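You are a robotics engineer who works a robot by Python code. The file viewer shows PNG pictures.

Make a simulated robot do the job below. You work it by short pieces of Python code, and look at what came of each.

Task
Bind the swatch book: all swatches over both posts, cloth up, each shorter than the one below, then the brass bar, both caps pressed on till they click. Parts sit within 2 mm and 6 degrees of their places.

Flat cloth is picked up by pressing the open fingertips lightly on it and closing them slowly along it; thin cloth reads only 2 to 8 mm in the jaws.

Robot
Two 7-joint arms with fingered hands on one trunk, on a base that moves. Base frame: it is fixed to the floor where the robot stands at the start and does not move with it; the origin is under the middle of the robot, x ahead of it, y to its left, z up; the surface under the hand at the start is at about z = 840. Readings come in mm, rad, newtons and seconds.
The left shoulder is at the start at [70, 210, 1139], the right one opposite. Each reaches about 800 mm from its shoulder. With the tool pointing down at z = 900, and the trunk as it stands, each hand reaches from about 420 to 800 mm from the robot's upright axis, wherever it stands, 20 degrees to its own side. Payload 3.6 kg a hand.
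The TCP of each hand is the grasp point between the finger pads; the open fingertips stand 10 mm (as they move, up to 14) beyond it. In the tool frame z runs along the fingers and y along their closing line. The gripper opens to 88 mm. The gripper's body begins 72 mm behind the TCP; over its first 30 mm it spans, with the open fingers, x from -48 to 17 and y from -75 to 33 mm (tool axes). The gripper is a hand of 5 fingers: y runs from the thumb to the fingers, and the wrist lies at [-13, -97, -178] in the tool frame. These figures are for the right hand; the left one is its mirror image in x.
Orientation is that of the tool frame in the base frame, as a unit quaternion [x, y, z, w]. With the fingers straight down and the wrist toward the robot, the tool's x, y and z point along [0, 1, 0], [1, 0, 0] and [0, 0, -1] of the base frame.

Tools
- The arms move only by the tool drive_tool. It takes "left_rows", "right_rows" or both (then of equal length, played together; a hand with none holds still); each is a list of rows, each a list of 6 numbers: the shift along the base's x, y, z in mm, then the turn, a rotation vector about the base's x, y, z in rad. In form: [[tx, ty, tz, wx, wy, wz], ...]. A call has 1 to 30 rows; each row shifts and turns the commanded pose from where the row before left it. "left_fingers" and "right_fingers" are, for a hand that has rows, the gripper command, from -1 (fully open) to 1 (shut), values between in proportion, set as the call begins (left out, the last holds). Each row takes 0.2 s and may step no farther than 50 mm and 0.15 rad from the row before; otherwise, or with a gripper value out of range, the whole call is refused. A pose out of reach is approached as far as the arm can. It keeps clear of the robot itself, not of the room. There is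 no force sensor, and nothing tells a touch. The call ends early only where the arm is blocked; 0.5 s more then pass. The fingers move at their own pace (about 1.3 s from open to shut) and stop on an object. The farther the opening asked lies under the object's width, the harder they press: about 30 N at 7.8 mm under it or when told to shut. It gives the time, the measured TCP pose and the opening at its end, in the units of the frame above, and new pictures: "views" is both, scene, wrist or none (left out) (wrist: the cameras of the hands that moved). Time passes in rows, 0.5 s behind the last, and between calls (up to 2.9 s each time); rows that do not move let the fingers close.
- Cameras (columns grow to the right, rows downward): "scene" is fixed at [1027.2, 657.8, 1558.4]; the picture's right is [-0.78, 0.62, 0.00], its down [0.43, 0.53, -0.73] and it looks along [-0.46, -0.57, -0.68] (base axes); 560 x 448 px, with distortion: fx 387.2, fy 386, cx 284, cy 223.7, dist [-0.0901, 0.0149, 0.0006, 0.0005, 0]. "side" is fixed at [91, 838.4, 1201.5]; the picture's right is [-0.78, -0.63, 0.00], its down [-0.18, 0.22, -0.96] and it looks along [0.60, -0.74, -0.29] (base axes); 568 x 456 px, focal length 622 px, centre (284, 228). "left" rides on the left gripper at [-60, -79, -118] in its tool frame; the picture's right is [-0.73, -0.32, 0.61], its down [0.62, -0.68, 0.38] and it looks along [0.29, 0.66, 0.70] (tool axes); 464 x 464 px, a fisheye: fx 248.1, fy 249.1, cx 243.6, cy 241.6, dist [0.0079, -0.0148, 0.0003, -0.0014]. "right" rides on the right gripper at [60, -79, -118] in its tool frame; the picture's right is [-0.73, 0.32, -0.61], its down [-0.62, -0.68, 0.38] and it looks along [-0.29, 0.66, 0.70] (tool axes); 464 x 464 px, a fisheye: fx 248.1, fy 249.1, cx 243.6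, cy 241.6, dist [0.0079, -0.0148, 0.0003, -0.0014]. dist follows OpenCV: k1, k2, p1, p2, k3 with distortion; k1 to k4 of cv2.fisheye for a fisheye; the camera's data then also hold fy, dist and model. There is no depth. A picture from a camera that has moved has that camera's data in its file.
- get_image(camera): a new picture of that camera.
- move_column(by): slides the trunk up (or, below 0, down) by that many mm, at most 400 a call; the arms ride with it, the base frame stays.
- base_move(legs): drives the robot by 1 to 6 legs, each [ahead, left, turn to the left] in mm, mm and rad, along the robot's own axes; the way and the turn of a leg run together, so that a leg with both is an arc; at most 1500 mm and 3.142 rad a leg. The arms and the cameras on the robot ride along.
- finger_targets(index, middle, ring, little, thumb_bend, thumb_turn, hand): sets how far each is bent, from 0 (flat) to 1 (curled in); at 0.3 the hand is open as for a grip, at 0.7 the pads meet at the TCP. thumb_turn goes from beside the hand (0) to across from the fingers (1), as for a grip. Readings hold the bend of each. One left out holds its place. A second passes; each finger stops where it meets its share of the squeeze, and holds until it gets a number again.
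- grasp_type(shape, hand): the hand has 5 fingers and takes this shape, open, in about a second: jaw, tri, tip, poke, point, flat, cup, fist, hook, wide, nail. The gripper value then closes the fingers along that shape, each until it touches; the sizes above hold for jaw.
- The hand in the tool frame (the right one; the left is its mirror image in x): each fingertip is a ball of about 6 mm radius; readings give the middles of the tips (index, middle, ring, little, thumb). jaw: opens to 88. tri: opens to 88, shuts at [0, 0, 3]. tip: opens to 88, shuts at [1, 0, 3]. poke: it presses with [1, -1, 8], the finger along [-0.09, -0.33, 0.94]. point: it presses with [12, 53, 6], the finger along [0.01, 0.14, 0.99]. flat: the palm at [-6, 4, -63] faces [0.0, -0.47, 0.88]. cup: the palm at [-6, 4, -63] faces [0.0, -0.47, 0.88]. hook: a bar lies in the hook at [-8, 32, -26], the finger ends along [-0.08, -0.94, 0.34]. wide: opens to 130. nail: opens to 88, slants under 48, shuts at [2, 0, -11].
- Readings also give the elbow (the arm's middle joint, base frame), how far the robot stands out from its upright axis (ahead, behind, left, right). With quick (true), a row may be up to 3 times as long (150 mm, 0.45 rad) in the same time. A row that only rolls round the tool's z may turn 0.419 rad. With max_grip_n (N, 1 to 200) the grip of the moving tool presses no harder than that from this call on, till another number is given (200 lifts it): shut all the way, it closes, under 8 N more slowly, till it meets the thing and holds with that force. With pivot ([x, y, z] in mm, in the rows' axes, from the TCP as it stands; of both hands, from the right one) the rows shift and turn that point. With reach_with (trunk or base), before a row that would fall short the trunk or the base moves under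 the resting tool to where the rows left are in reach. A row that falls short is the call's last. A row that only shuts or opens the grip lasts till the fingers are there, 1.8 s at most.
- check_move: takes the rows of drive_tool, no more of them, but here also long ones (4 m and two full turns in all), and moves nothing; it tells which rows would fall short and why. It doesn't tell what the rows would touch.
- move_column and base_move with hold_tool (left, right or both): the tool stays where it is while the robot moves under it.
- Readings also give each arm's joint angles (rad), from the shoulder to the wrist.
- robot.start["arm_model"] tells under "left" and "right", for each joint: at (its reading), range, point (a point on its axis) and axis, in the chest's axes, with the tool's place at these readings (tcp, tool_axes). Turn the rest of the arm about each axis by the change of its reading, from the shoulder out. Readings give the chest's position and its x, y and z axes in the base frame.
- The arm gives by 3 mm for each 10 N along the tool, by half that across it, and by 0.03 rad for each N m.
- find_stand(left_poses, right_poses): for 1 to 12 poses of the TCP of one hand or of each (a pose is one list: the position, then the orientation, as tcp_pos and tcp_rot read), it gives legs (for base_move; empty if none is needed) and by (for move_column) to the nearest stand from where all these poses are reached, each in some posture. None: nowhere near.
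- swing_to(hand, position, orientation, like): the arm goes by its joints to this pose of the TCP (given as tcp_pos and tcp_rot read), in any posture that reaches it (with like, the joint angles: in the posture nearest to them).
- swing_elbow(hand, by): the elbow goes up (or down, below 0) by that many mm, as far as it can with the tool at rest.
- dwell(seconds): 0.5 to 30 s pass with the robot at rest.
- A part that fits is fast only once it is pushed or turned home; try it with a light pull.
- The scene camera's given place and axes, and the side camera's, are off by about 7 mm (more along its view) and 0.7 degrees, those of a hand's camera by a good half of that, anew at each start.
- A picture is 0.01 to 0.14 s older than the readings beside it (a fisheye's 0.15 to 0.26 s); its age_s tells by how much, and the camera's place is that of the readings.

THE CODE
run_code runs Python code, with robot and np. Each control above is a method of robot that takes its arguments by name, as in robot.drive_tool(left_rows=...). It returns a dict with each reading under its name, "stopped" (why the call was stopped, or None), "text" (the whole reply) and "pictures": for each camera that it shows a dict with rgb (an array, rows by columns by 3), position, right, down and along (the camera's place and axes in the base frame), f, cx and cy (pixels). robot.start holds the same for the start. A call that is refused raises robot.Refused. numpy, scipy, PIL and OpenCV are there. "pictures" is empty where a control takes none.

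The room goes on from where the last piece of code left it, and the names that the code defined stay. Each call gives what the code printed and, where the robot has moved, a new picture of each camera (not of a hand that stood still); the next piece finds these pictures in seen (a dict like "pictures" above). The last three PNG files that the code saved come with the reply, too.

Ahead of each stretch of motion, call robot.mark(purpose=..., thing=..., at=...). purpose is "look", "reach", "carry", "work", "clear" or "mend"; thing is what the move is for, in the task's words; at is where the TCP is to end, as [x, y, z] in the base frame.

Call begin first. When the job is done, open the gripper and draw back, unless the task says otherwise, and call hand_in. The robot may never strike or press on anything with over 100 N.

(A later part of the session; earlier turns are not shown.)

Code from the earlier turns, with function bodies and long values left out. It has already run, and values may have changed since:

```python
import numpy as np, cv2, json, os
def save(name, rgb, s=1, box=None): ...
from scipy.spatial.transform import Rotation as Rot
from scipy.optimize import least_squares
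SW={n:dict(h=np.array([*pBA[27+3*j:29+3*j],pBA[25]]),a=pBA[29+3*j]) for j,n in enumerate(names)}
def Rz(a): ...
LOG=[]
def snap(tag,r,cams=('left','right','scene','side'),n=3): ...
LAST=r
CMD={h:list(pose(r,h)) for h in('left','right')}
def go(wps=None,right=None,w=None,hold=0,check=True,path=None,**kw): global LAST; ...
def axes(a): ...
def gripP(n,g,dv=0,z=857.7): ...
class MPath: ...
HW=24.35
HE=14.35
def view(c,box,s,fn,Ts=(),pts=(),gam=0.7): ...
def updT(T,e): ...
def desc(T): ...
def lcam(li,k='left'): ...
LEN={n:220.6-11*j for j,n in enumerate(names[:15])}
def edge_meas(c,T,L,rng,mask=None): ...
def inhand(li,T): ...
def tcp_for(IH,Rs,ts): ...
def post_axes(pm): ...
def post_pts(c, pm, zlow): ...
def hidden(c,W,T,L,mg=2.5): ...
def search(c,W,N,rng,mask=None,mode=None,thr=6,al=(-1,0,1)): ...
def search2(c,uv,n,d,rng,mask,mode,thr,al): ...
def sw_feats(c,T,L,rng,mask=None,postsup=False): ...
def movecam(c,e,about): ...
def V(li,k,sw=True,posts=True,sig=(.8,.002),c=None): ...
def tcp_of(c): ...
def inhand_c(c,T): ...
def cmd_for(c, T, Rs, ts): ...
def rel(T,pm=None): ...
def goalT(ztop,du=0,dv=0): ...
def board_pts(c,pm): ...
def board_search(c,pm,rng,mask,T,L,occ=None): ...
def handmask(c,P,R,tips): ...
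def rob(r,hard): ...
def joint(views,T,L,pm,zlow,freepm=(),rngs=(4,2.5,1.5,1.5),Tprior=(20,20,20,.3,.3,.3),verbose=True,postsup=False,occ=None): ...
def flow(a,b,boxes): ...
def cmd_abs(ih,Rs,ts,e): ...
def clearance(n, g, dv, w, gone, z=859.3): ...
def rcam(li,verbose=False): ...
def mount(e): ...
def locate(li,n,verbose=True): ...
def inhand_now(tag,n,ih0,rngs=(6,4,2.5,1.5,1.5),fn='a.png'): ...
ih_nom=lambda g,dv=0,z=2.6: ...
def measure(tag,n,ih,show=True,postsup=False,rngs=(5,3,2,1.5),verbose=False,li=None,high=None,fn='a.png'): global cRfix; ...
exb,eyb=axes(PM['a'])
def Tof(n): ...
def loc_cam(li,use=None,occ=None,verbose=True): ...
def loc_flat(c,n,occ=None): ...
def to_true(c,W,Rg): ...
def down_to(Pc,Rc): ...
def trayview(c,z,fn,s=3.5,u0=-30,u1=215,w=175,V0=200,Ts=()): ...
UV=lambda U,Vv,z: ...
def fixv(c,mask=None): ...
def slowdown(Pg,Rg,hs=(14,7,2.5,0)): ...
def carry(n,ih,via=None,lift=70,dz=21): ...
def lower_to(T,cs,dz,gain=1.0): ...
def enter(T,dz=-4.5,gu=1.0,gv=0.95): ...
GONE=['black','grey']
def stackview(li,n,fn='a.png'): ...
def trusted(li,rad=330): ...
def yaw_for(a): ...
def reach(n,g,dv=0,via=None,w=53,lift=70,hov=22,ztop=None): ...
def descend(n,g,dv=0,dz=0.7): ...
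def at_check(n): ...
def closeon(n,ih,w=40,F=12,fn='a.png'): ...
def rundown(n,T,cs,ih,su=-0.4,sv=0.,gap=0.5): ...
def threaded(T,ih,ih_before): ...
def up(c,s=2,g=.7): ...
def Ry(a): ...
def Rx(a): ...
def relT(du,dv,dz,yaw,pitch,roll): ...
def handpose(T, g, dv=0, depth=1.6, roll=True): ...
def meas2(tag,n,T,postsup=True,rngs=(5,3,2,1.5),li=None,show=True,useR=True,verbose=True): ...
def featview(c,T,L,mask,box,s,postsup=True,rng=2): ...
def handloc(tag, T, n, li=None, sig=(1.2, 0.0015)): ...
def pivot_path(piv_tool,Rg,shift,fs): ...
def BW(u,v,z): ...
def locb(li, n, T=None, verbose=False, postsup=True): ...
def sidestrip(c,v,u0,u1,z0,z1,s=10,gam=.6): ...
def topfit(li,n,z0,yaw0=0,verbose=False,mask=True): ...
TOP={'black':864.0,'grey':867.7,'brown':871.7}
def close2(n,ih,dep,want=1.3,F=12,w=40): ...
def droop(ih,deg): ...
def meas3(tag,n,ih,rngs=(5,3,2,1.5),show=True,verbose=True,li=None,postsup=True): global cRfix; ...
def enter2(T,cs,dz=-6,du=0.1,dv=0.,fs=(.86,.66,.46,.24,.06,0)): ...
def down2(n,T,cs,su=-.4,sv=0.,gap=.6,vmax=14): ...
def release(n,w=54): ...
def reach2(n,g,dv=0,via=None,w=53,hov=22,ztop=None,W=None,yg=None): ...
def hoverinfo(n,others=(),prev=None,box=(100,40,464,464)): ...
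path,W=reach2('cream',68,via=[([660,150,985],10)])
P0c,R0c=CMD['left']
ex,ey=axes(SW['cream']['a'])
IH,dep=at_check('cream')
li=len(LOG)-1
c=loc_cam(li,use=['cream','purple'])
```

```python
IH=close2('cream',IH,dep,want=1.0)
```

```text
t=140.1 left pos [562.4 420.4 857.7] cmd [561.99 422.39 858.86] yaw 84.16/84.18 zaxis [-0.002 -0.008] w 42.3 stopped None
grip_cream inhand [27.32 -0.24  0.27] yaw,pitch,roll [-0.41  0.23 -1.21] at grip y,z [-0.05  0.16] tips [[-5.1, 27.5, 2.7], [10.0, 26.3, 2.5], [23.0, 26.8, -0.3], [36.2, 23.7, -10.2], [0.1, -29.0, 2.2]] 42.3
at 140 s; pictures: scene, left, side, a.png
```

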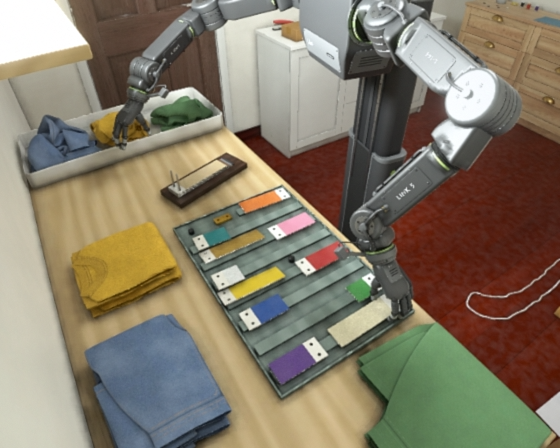

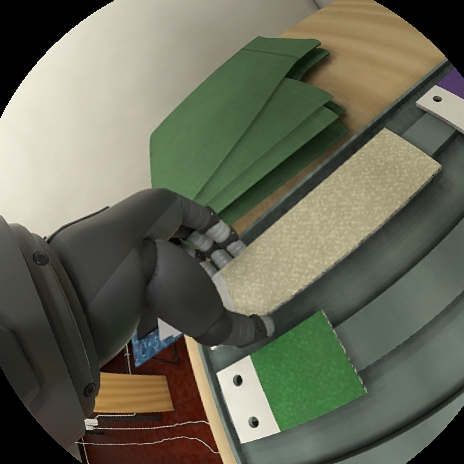

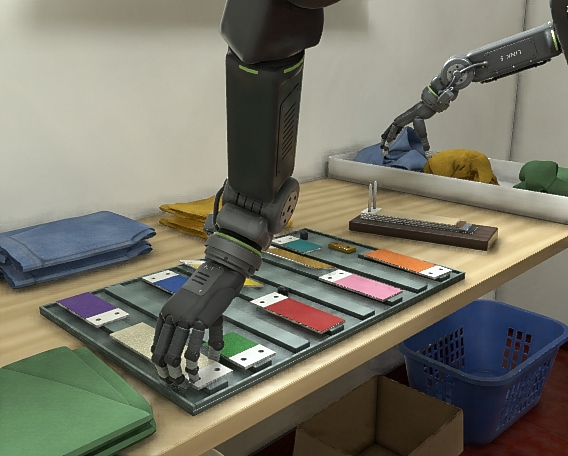

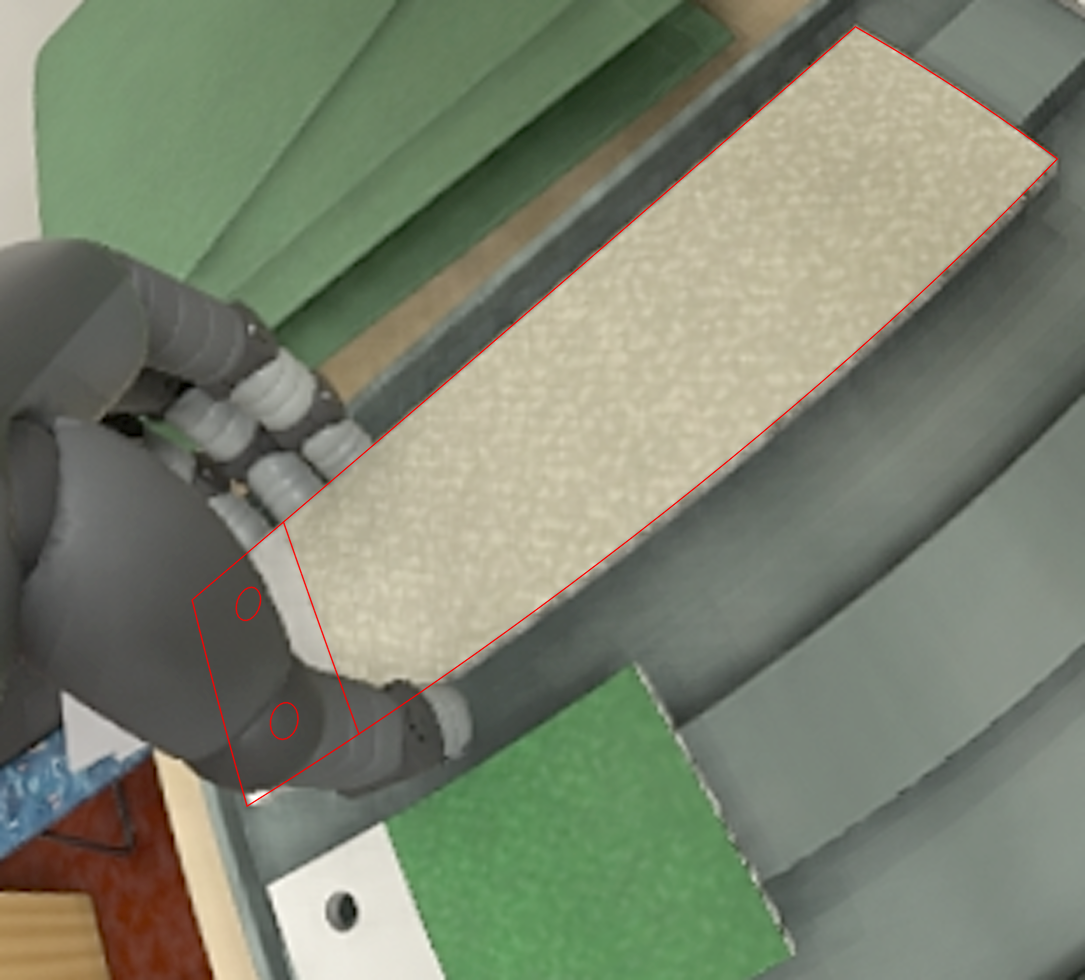

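```python
ED=np.r_[.9*exb-.8*eyb+[0,0,-.6],-2,1,3]; TH=3.6
IHd=droop(IH,2.3)
r=carry('cream',IHd,via=[([660,150,985],10)],dz=10.5)
T,cs,IH=meas3('high','cream',IHd)
```

```text
t=147.2 left pos [ 699.2 -229.4  945.8] cmd [ 698.77 -225.58  944.66] yaw -79.77/-80.05 zaxis [-0.03  -0.023] w 42.3 stopped None
  view 0 shift [ 0.28 -0.73 -0.73] [-0.2 -0.   0.1] {0: (40, -0.08), 1: (45, 0.02), 3: (10, -0.08), 4: (22, -0.01), 6: (45, 0.18)} posts  board (63, 0.05)
  view 1 shift [-0.41  0.17 -0.02] [0.  0.1 0.1] {1: (5, 0.69), 7: (6, -0.38)} posts (10, 0.95) board 
  sigma [0.38 0.34 0.44] [0.22 0.28 0.22] {}
high rel [-0.19 -2.41 11.06  0.28 -0.6   1.11] | track uvz [ 0.18 -2.49  0.9 ] [ 4.  -1.3  4.9] | inhand [27.87  0.52  0.2 ] [-0.6  -1.28 -1.97] at grip y,z [0.81 0.83] w 42.3
at 147 s; pictures: scene, left, side, a.png
```

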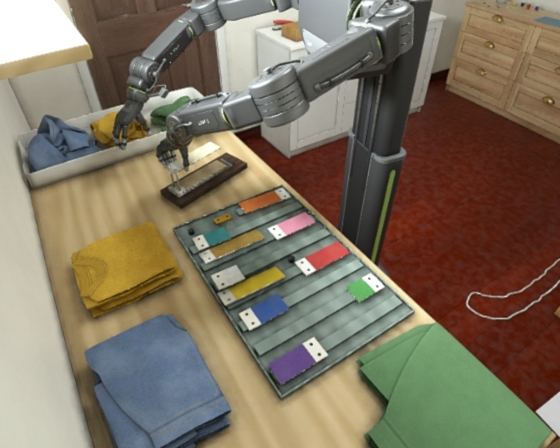

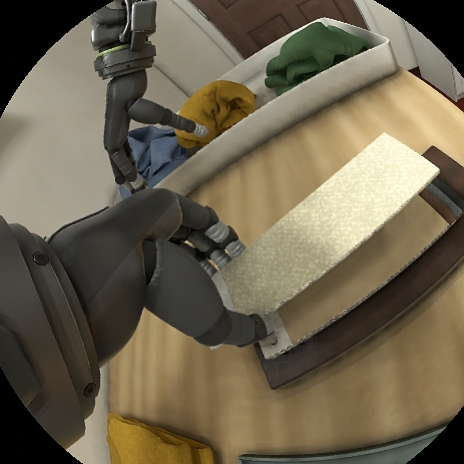

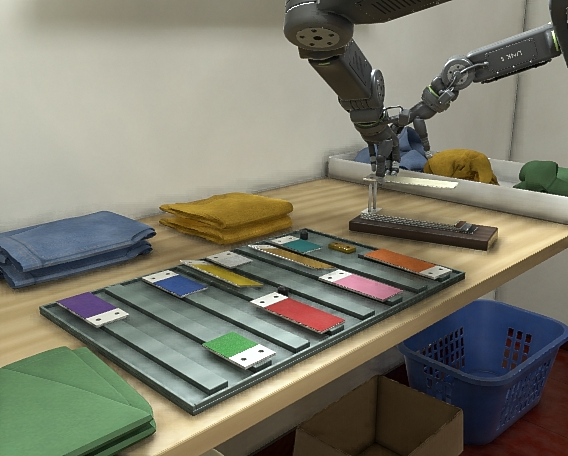

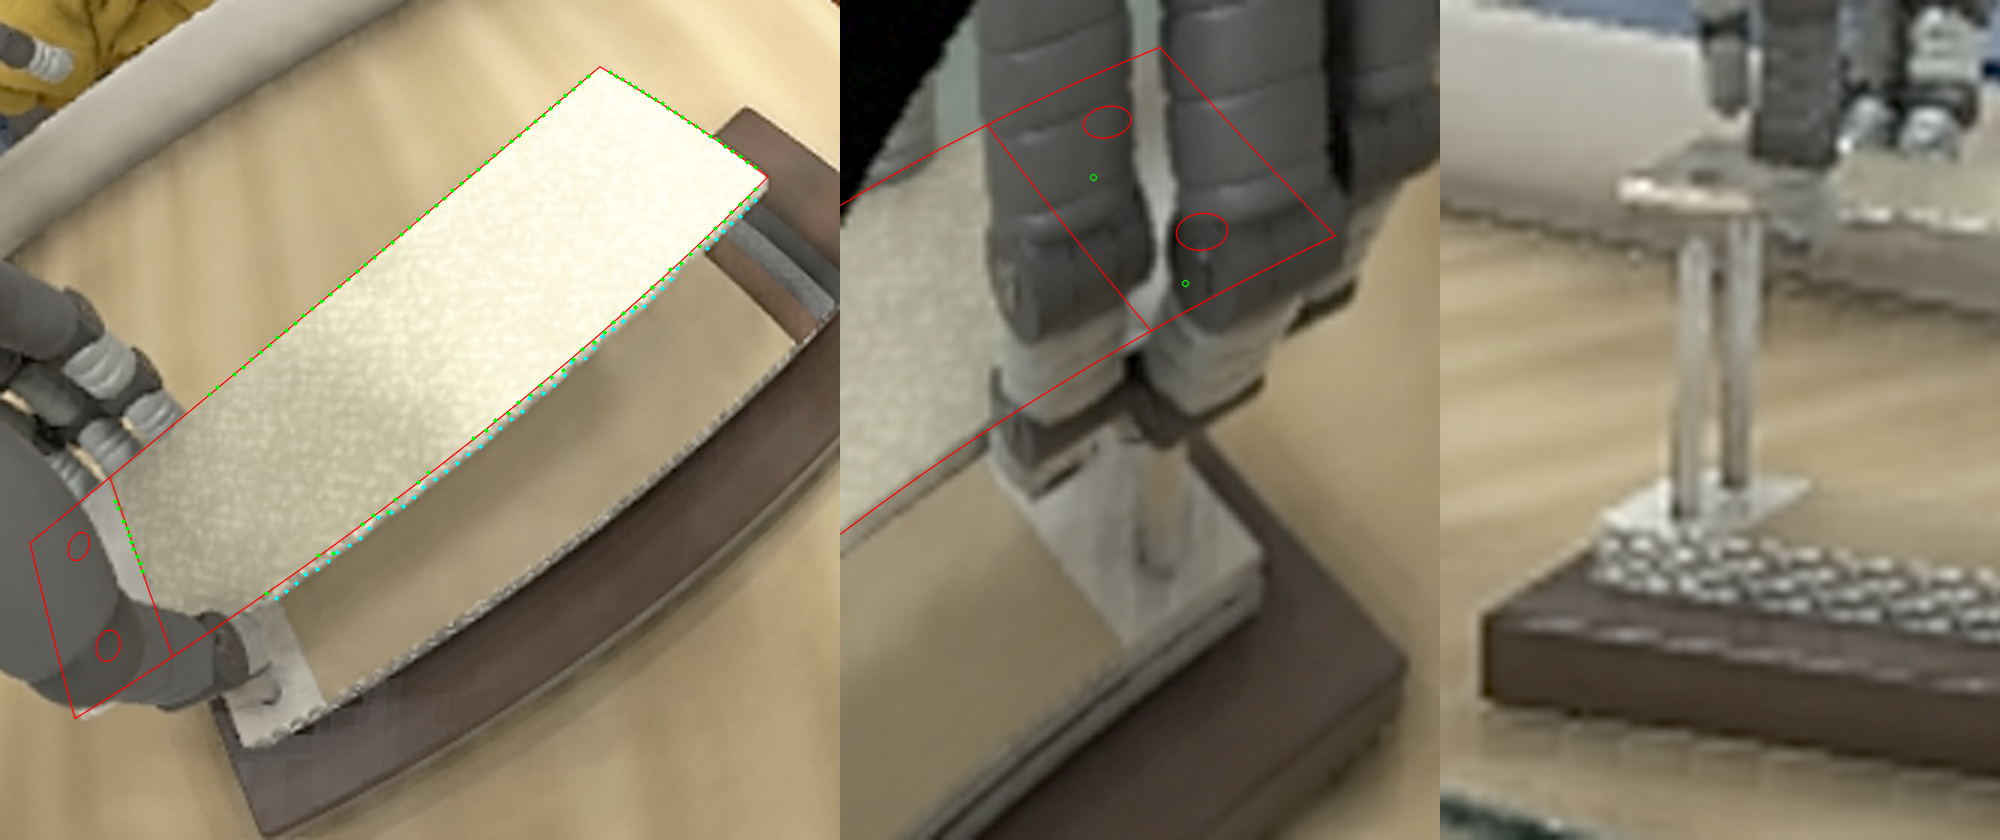

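```python
r=enter2(T,cs,dv=-.4)
T,cs,IH=meas3('in','cream',IH)
```

```text
t=148.6 left pos [ 699.5 -225.1  927.4] cmd [ 698.66 -223.4   927.3 ] yaw -80.45/-80.34 zaxis [-0.019 -0.04 ] w 42.2 stopped None
  view 0 shift [0.8  0.78 0.57] [-0.5  0.1  1.1] {0: (35, -0.17), 1: (46, 0.03), 3: (5, -0.03), 4: (22, -0.06), 6: (47, 0.2)} posts  board (33, 0.1)
  view 1 shift [ 0.11 -0.18 -0.11] [-0. -0. -0.] {1: (5, 0.32), 7: (5, 0.15)} posts (1, 0.99) board 
  sigma [0.38 0.39 0.49] [0.23 0.29 0.22] {}
in rel [ 0.51  1.44 -3.09 -0.46  3.92 -0.29] | track uvz [ 1.08 -0.81  1.4 ] [2.7 1.6 0.4] | inhand [27.32  0.32 -2.28] [-0.25 -5.35 -1.73] at grip y,z [0.44 0.27] w 42.2
at 149 s; pictures: scene, left, side, a.png
```

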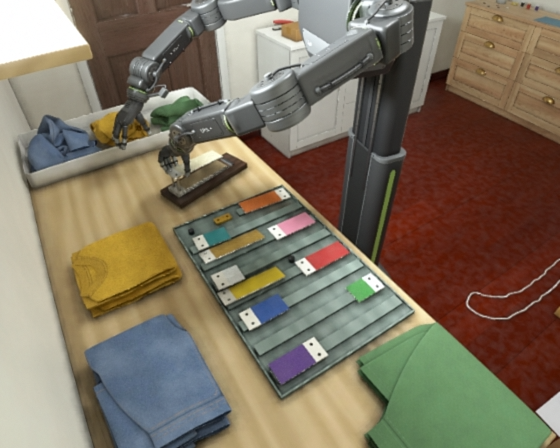

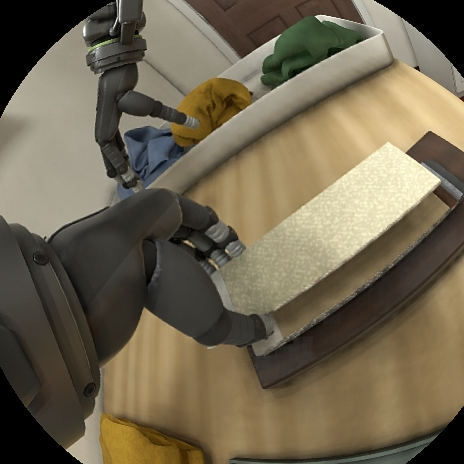

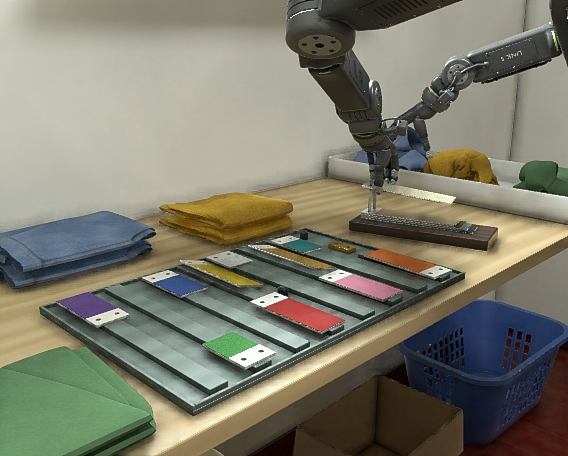

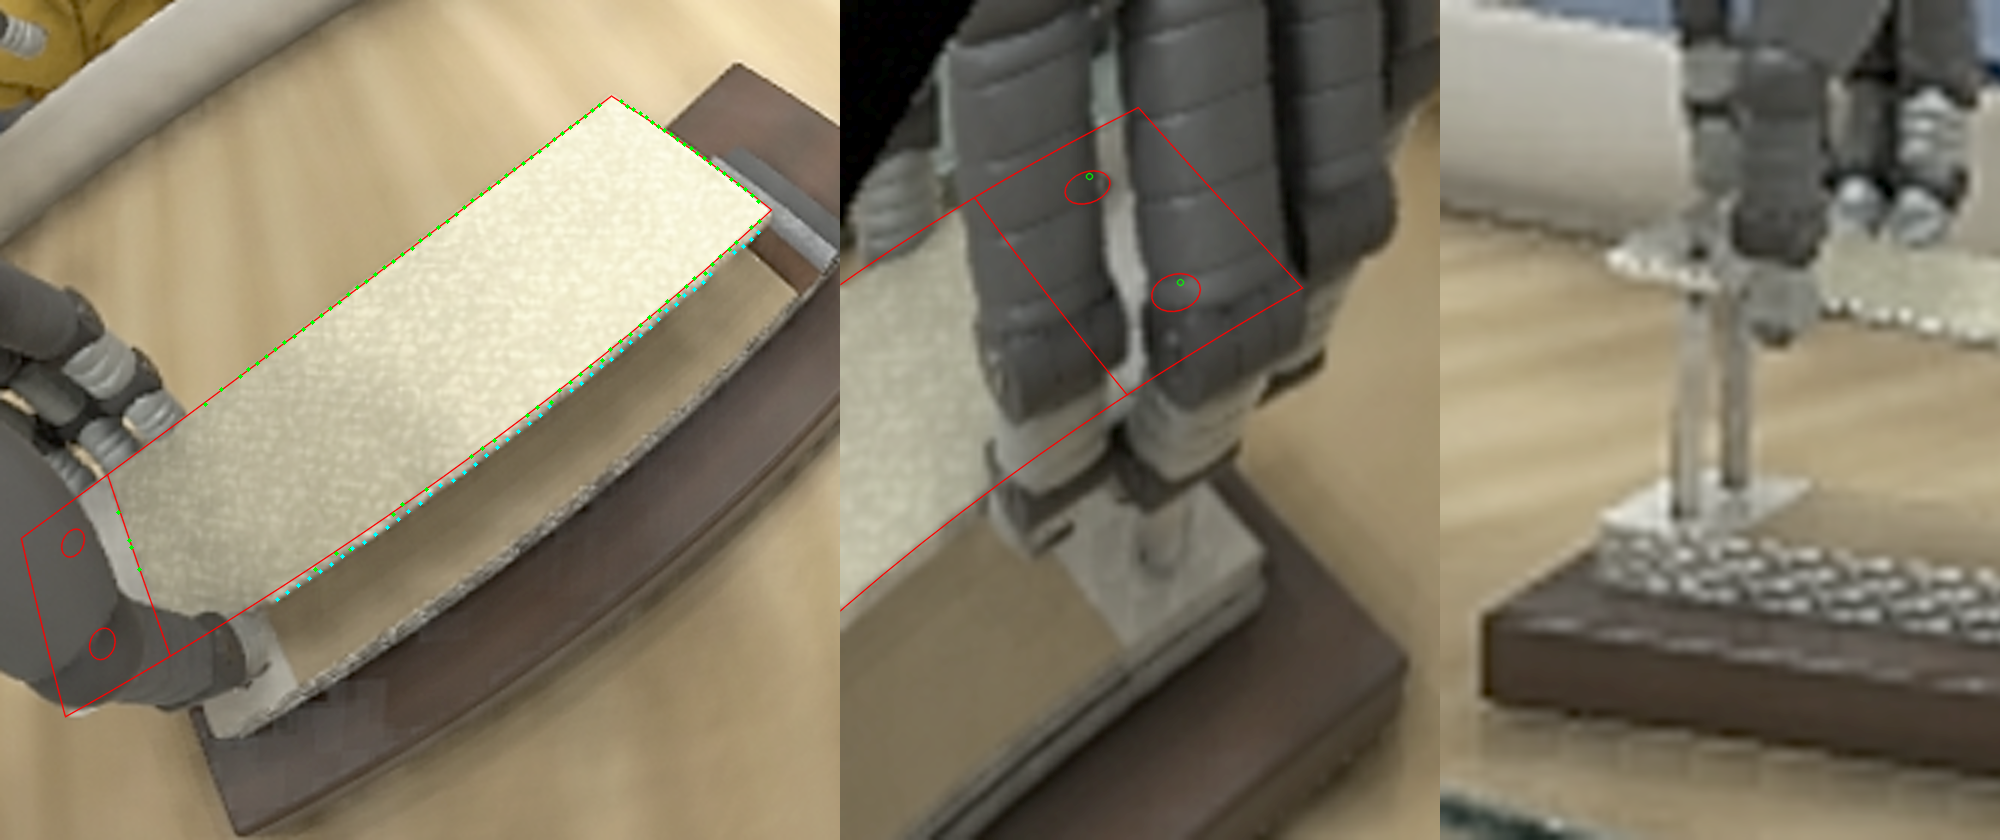

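```python
P0c,R0c=CMD['left']; Rg=Rot.from_rotvec(np.radians(2.5)*eyb).as_matrix()@Rz(np.radians(.3))@R0c
print('pitch test',rel((Rot.from_rotvec(np.radians(2.5)*eyb).as_matrix()@T[0],T[1])).round(2))
r=go(path=[(p-(.9*eyb+.3*exb),R) for p,R in pivot_path(IH[1],Rg,[0,0,-16.],[(.4,.1),(.8,.38),(1,.75),(1,1)])])
T,cs,IH=meas3('in2','cream',IH)
```

```text
pitch test [ 0.51  1.44 -3.09 -0.46  1.42 -0.31]
t=149.8 left pos [ 699.7 -225.6  913.3] cmd [ 698.51 -224.49  912.49] yaw -79.94/-79.95 zaxis [-0.06  -0.045] w 42.5 stopped None
  view 0 shift [1.   1.55 1.04] [-0.5  0.1  1. ] {0: (26, -0.08), 1: (47, 0.03), 3: (6, -0.02), 4: (22, -0.02), 6: (50, 0.11)} posts  board (36, 0.11)
  view 1 shift [ 0.04 -0.17 -0.12] [-0. -0.  0.] {1: (6, 0.27), 7: (6, 0.14)} posts  board 
  sigma [0.36 0.38 0.48] [0.22 0.28 0.21] {}
in2 rel [ -0.19   1.85 -17.35   0.66   2.47  -0.17] | track uvz [1.06 0.06 2.44] [5. 1. 3.] | inhand [26.89 -0.02 -2.95] [-0.89 -6.37 -1.69] at grip y,z [0.4  0.04] w 42.5
at 150 s; pictures: scene, left, side, a.png
```

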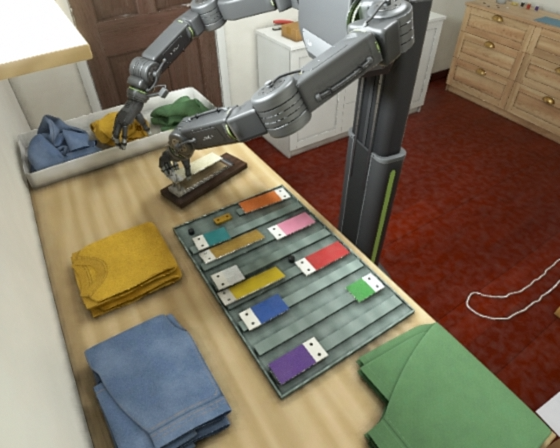

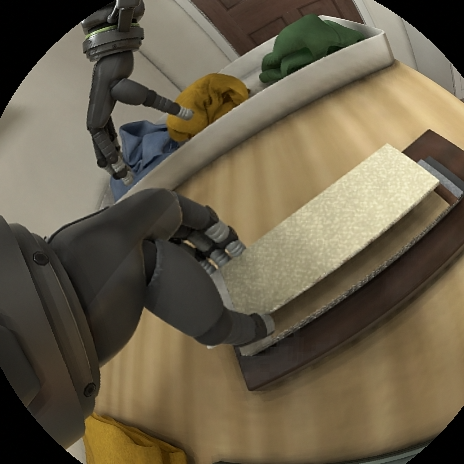

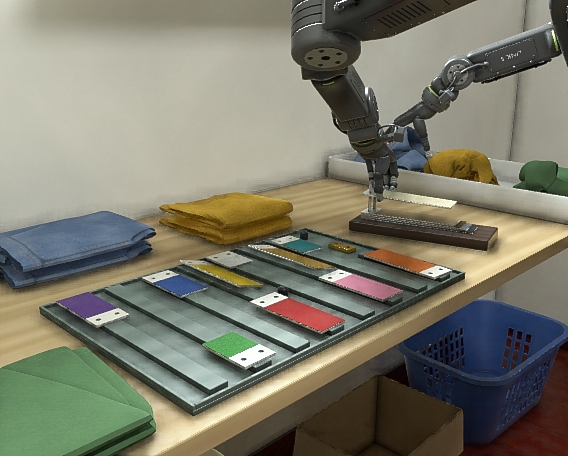

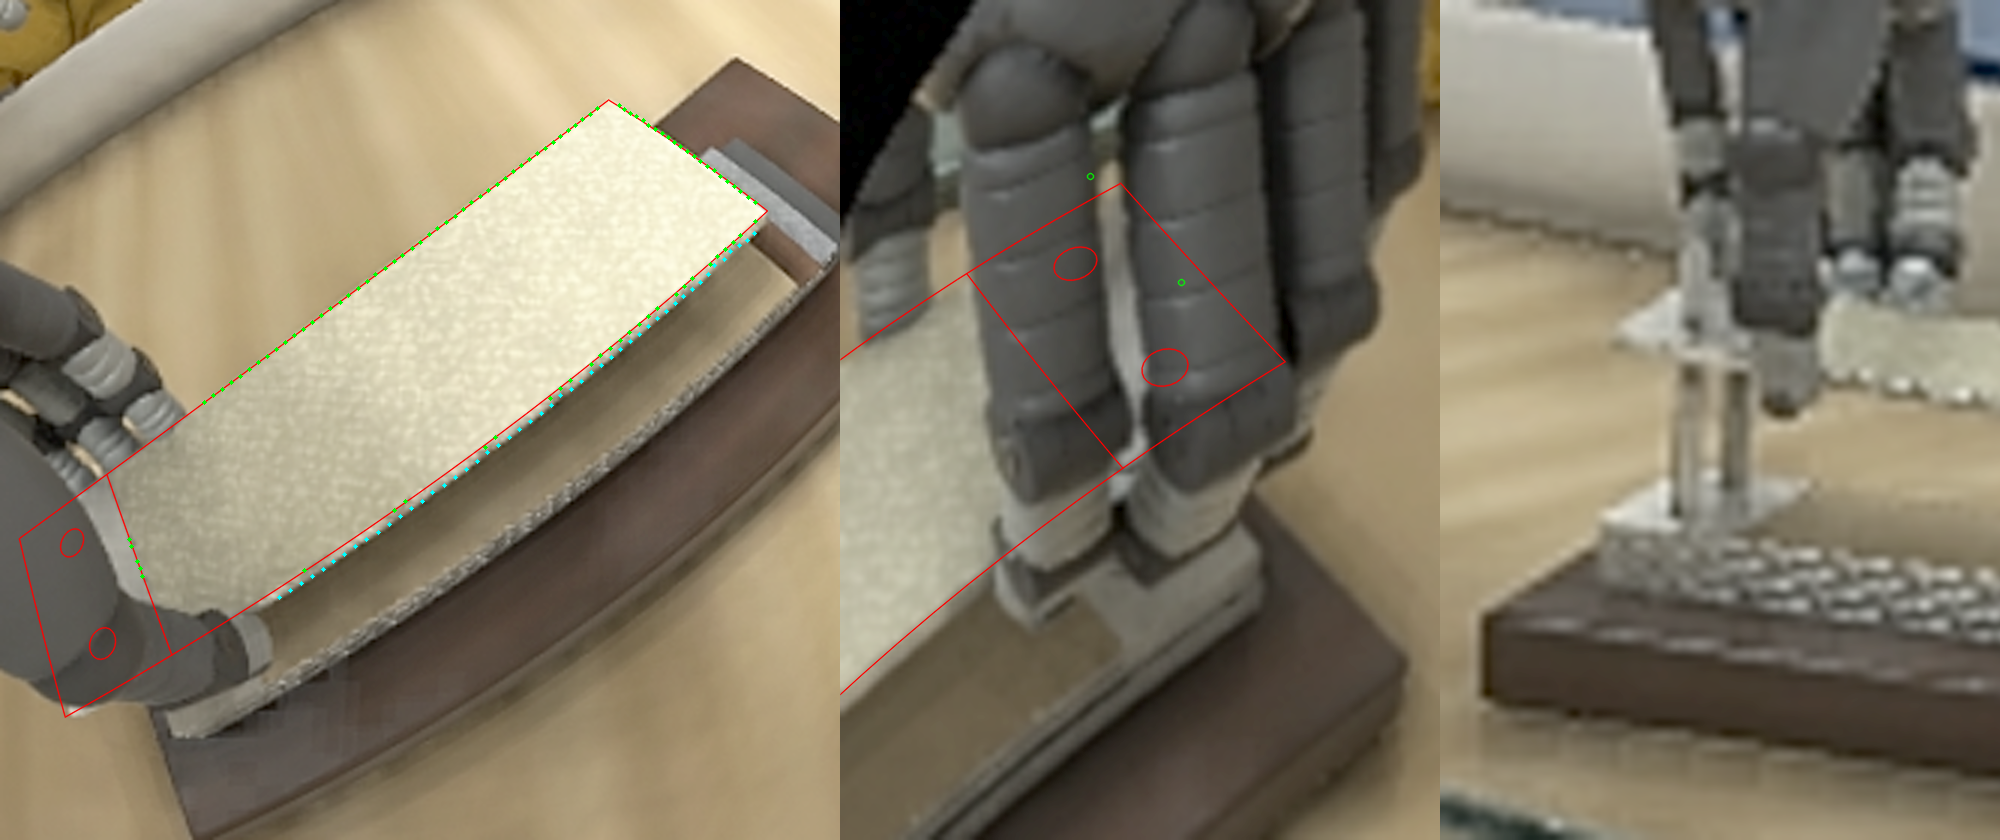

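```python
def down3(n,T,cs,ih,su=-.3,sv=0.,gap=.8,dyaw=None,dpitch=0.,step=14):
    P,R=tcp_of(cs[0]); P=P.copy(); P[2]=.5*(P[2]+LAST['left_tcp_pos'][2]); low=min((P+R@np.array(t))[2] for t in LAST['left_fingertips'])-6.8
    h=low-(max(TOP.values())+gap); R0c=CMD['left'][1]; dyaw=-rel(T)[3] if dyaw is None else dyaw
    Rg=Rot.from_rotvec(np.radians(dpitch)*eyb).as_matrix()@Rz(np.radians(dyaw))@R0c; h+=np.radians(dpitch)*ih[1][0]; print('down by',round(h,1))
    N=max(3,int(np.ceil(h/step))+1); w=np.minimum(1,np.minimum((np.arange(N)+.8)/1.5,(N-np.arange(N)-.3)/1.6)); s=np.cumsum(w)/w.sum()
    return go(path=[(p+su*exb+sv*eyb,R) for p,R in pivot_path(ih[1],Rg,[0,0,-h],[(min(1,f*1.5),f) for f in s])])
r=down3('cream',T,cs,IH,su=-.2,sv=-.2,dyaw=-.5)
T,cs,IH=meas3('down','cream',IH,rngs=(2,1.5))
```

```text
down by 28.2
t=151.3 left pos [ 697.3 -226.9  885.2] cmd [ 698.31 -224.49  884.25] yaw -80.41/-80.45 zaxis [-0.063 -0.043] w 34.7 stopped None
  view 0 shift [ 0.02 -0.32  0.4 ] [-0.1  0.1  0.1] {0: (48, 0.69), 1: (27, -0.27), 2: (1, 0.05), 4: (18, -0.01), 6: (48, -0.58)} posts  board (23, 0.03)
  view 1 shift [ 0.   -0.01 -0.  ] [-0. -0.  0.] {1: (1, -1.33), 7: (6, 0.06)} posts  board 
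  sigma [0.6  0.47 0.7 ] [0.31 0.5  0.29] {}
down rel [ -3.14   5.58 -44.79  -1.23   0.58   1.49] | track uvz [-1.04 -2.23  0.96] [4.  0.7 1.4] | inhand [25.97 -6.2  -5.38] [ 0.35 -4.44 -3.48] at grip y,z [-6.35 -3.37] w 34.7
at 151 s; pictures: scene, left, side, a.png
```

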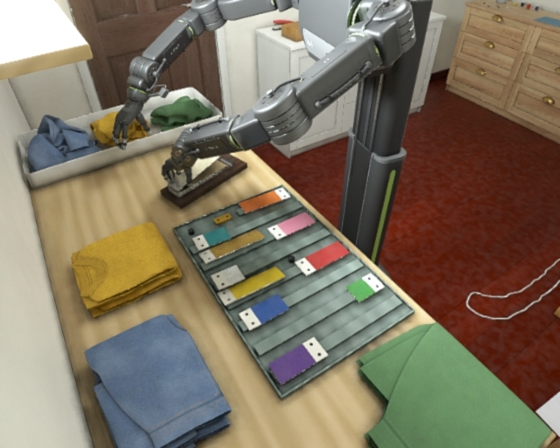

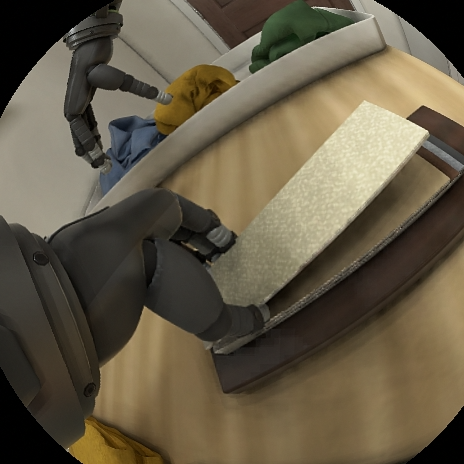

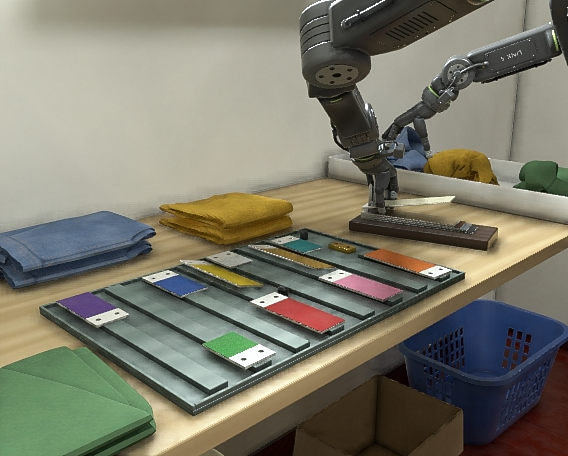

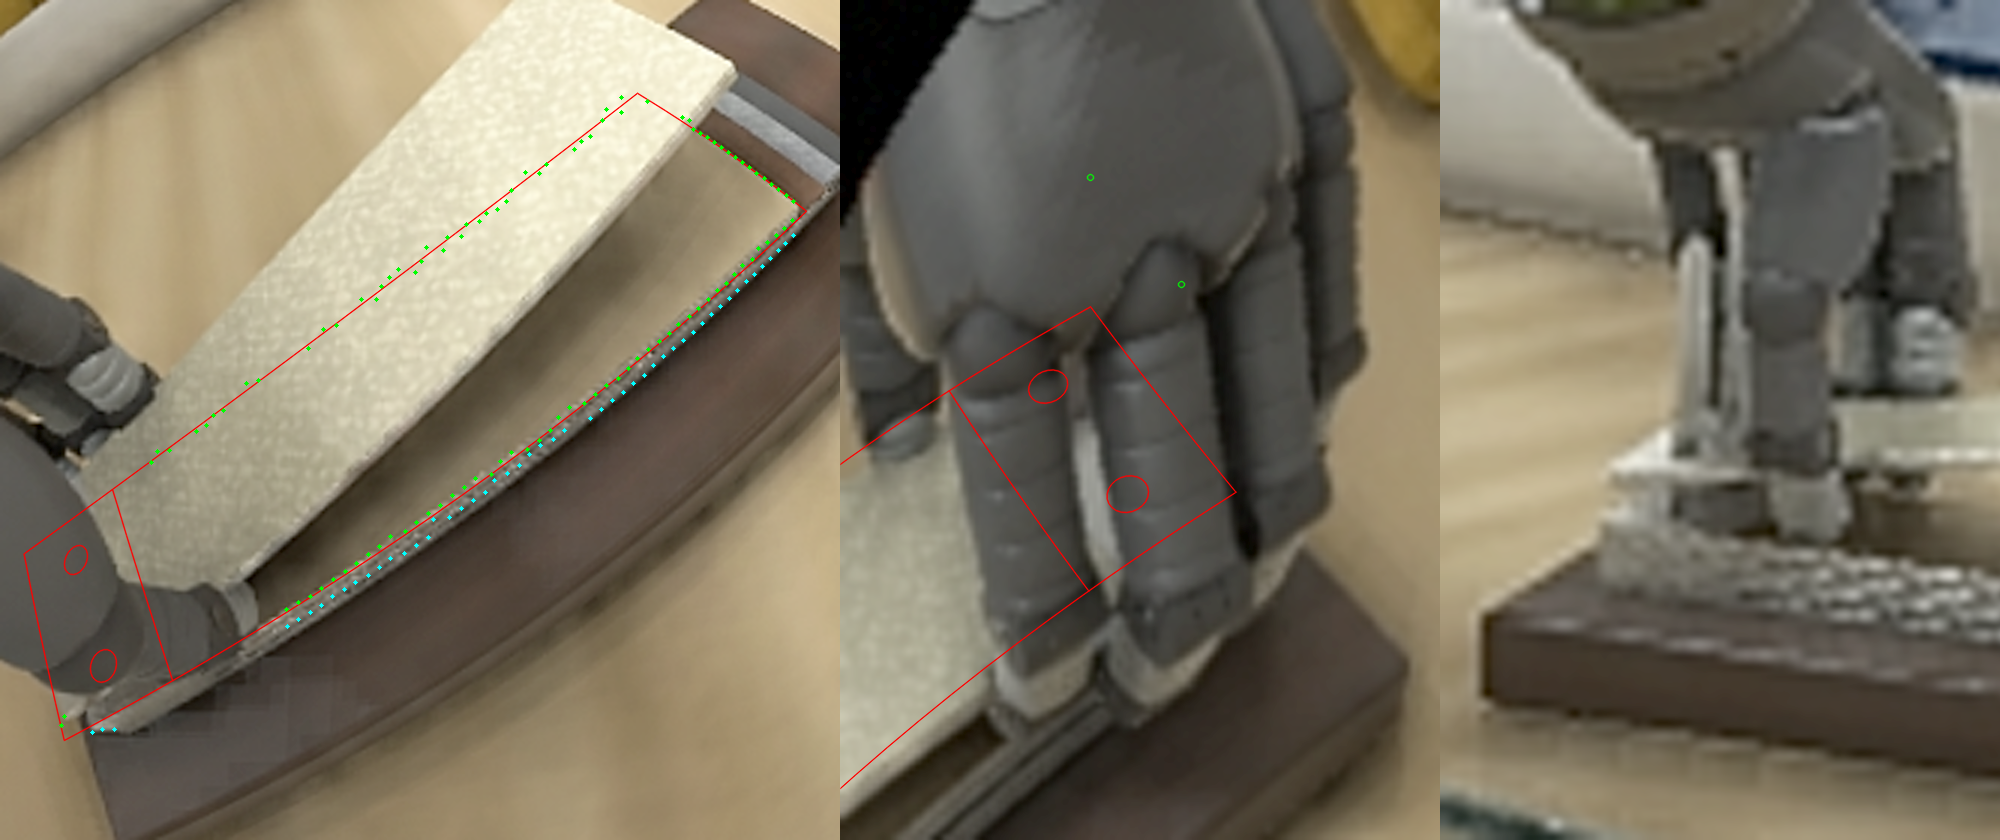

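```python
li=len(LOG)-1; c=lcam(li); print(LAST['left_fingertips'])
uvs=np.array([[364.5,101.5],[430.5,132.5]]); L=LEN['cream']
def f(x):
    T=relT(0,0,*x); W=np.array([[HE-L,-HW,0],[HE-L,HW,0]])@T[0].T+T[1]
    e=(c.proj(W)-uvs).ravel()
    # two more points on the long edges
    out=[]
    for v,p in((-HW,(237,237.5)),(HW,(266,299))):
        q=c.proj(np.array([[u,v,0] for u in np.arange(-80,0,.25)])@T[0].T+T[1]); out.append(np.linalg.norm(q-p,axis=1).min())
    return np.r_[e,out]
s=least_squares(f,[-42,0,-7,0]); print(s.x,s.fun.round(1))
T,cs,IH=meas2('down_cream','cream',relT(0,0,*s.x),li=li,rngs=(4,2.5,1.5,1.5)); save('b.png',view(lcam(li,'side'),(345,160,510,252),8,None))
```

```text
[[-4.8, 22.1, 3.0], [9.2, 23.9, 2.8], [22.7, 26.1, -0.1], [36.1, 21.4, -10.2], [-1.5, -20.4, 2.7]]
[-44.348   1.187  -9.786  -0.72 ] [ 0.6 -0.3 -0.6  0.1  0.1  0.1]
  view 0 shift [ 0.01 -0.16  0.42] [-0.2  0.1  0.4] {0: (45, 0.16), 1: (44, 0.01), 4: (22, -0.02), 6: (48, -0.0)} posts  board (23, 0.05)
  view 1 shift [ 0.   -0.01 -0.  ] [-0. -0.  0.] {1: (7, 0.22), 7: (7, -0.03)} posts  board 
  sigma [0.53 0.39 0.42] [0.41 0.29 0.28] {}
down_cream rel [ -0.16  -1.63 -44.97   1.   -10.48  -0.28] | track uvz [-1.02 -2.07  0.98] [3.9 0.7 1.7] | inhand [29.08  1.13 -5.14] [-2.22  6.52 -1.58] at grip y,z [ 2.25 -8.45]
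at 151 s; pictures: a.png, b.png
```

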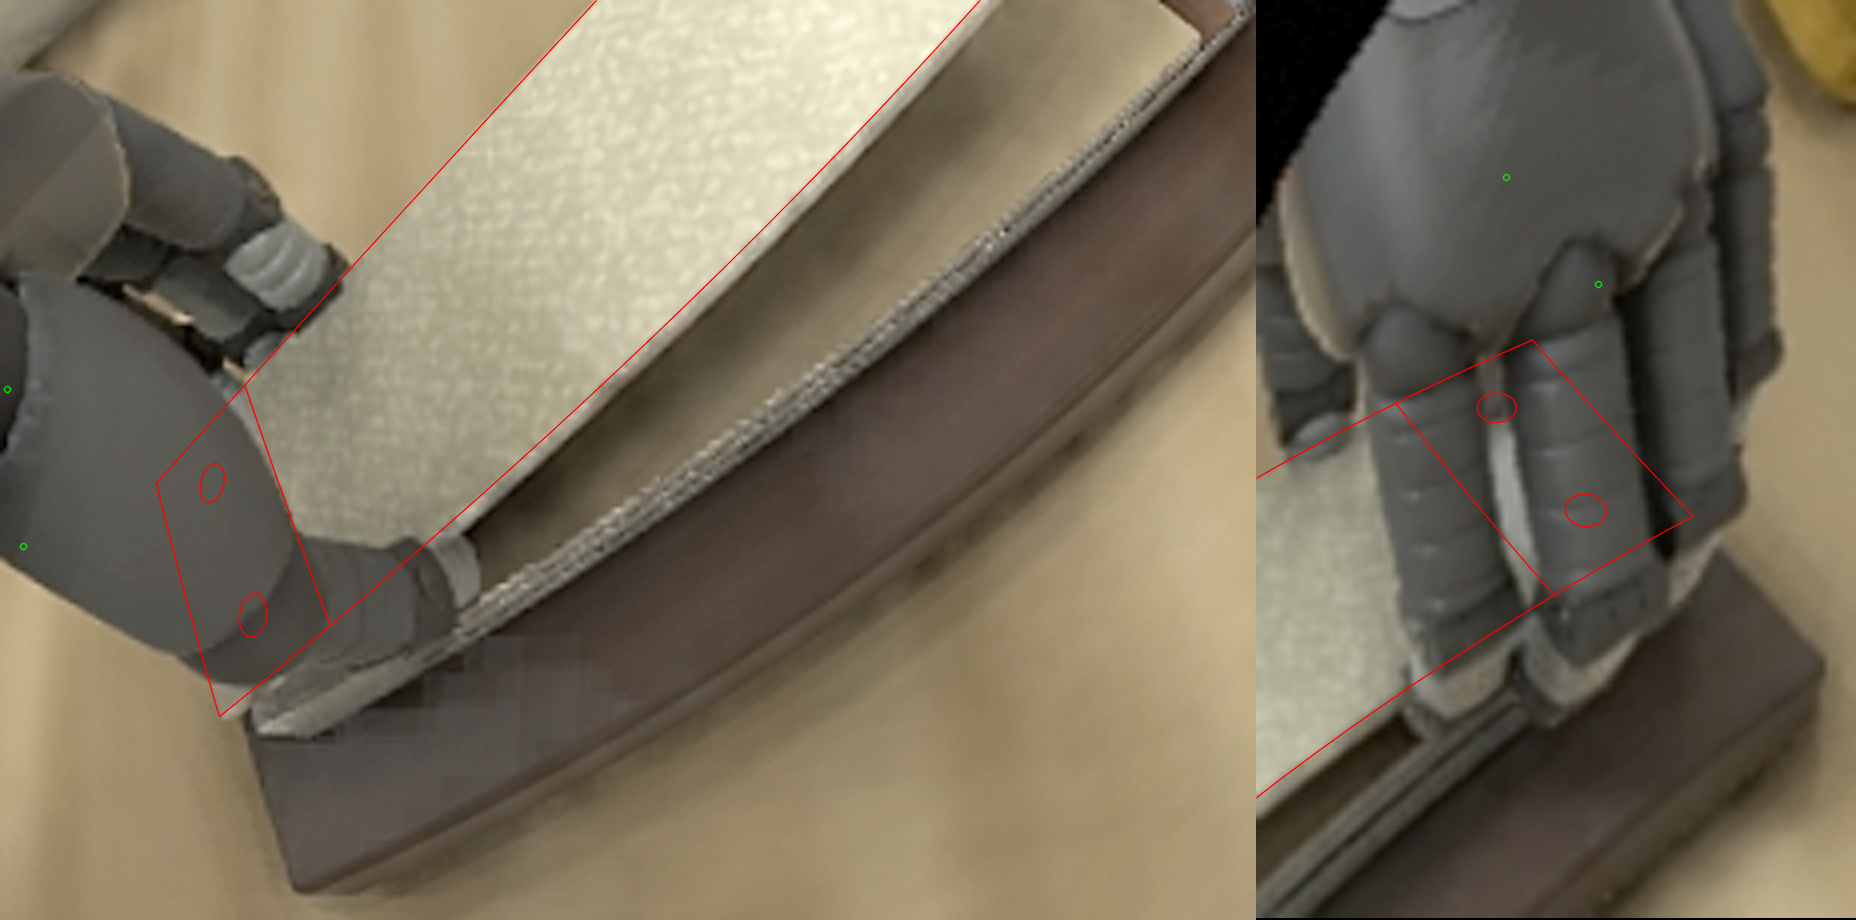

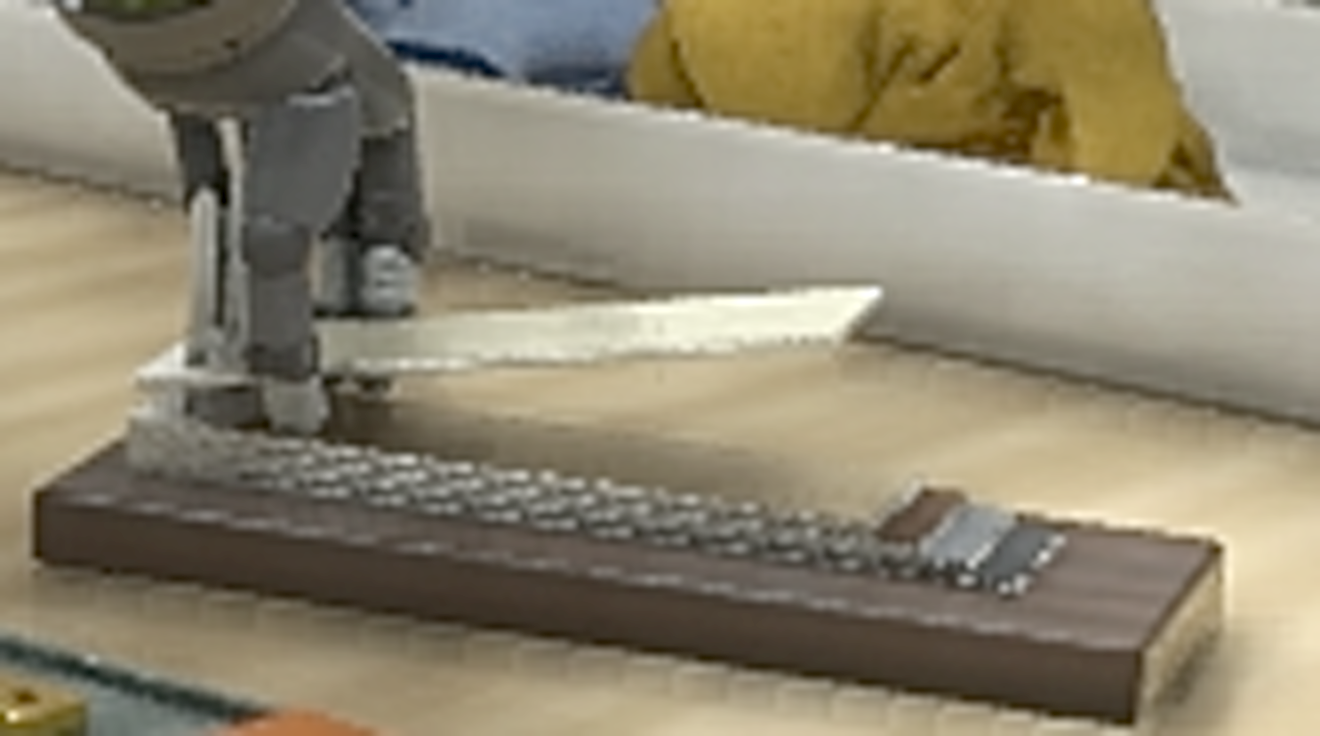

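```python
def release(n,w=54,up=0.):
    robot.mark(purpose='clear',thing=n+' swatch',at=[float(v) for v in CMD['left'][0]+[0,0,up]])
    go(path=[(CMD['left'][0]+[0,0,up],CMD['left'][1])],w=w,check=False); snap('rel_'+n,LAST,('left','right','side')); li=len(LOG)-1
    TOP[n]=max(TOP.values())+3.73; GONE.append(n)
    c=lcam(li); Tg=goalT(TOP[n])
    a=view(c,(184,90,464,370),3,None,[(Tg,LEN[n])]); b=view(rcam(li),(0,100,100,240),6,None,[(Tg,LEN[n])]); s=view(lcam(li,'side'),(345,160,415,244),10,None)[:,:560]
    save('a.png',np.concatenate([a,b,s],1))
release('cream',55,2.5)
```

```text
t=152.2 left pos [ 698.2 -226.9  887.2] cmd [ 698.31 -224.49  886.75] yaw -80.41/-80.45 zaxis [-0.059 -0.043] w 42.5 stopped None
at 152 s; pictures: scene, left, side, a.png
```

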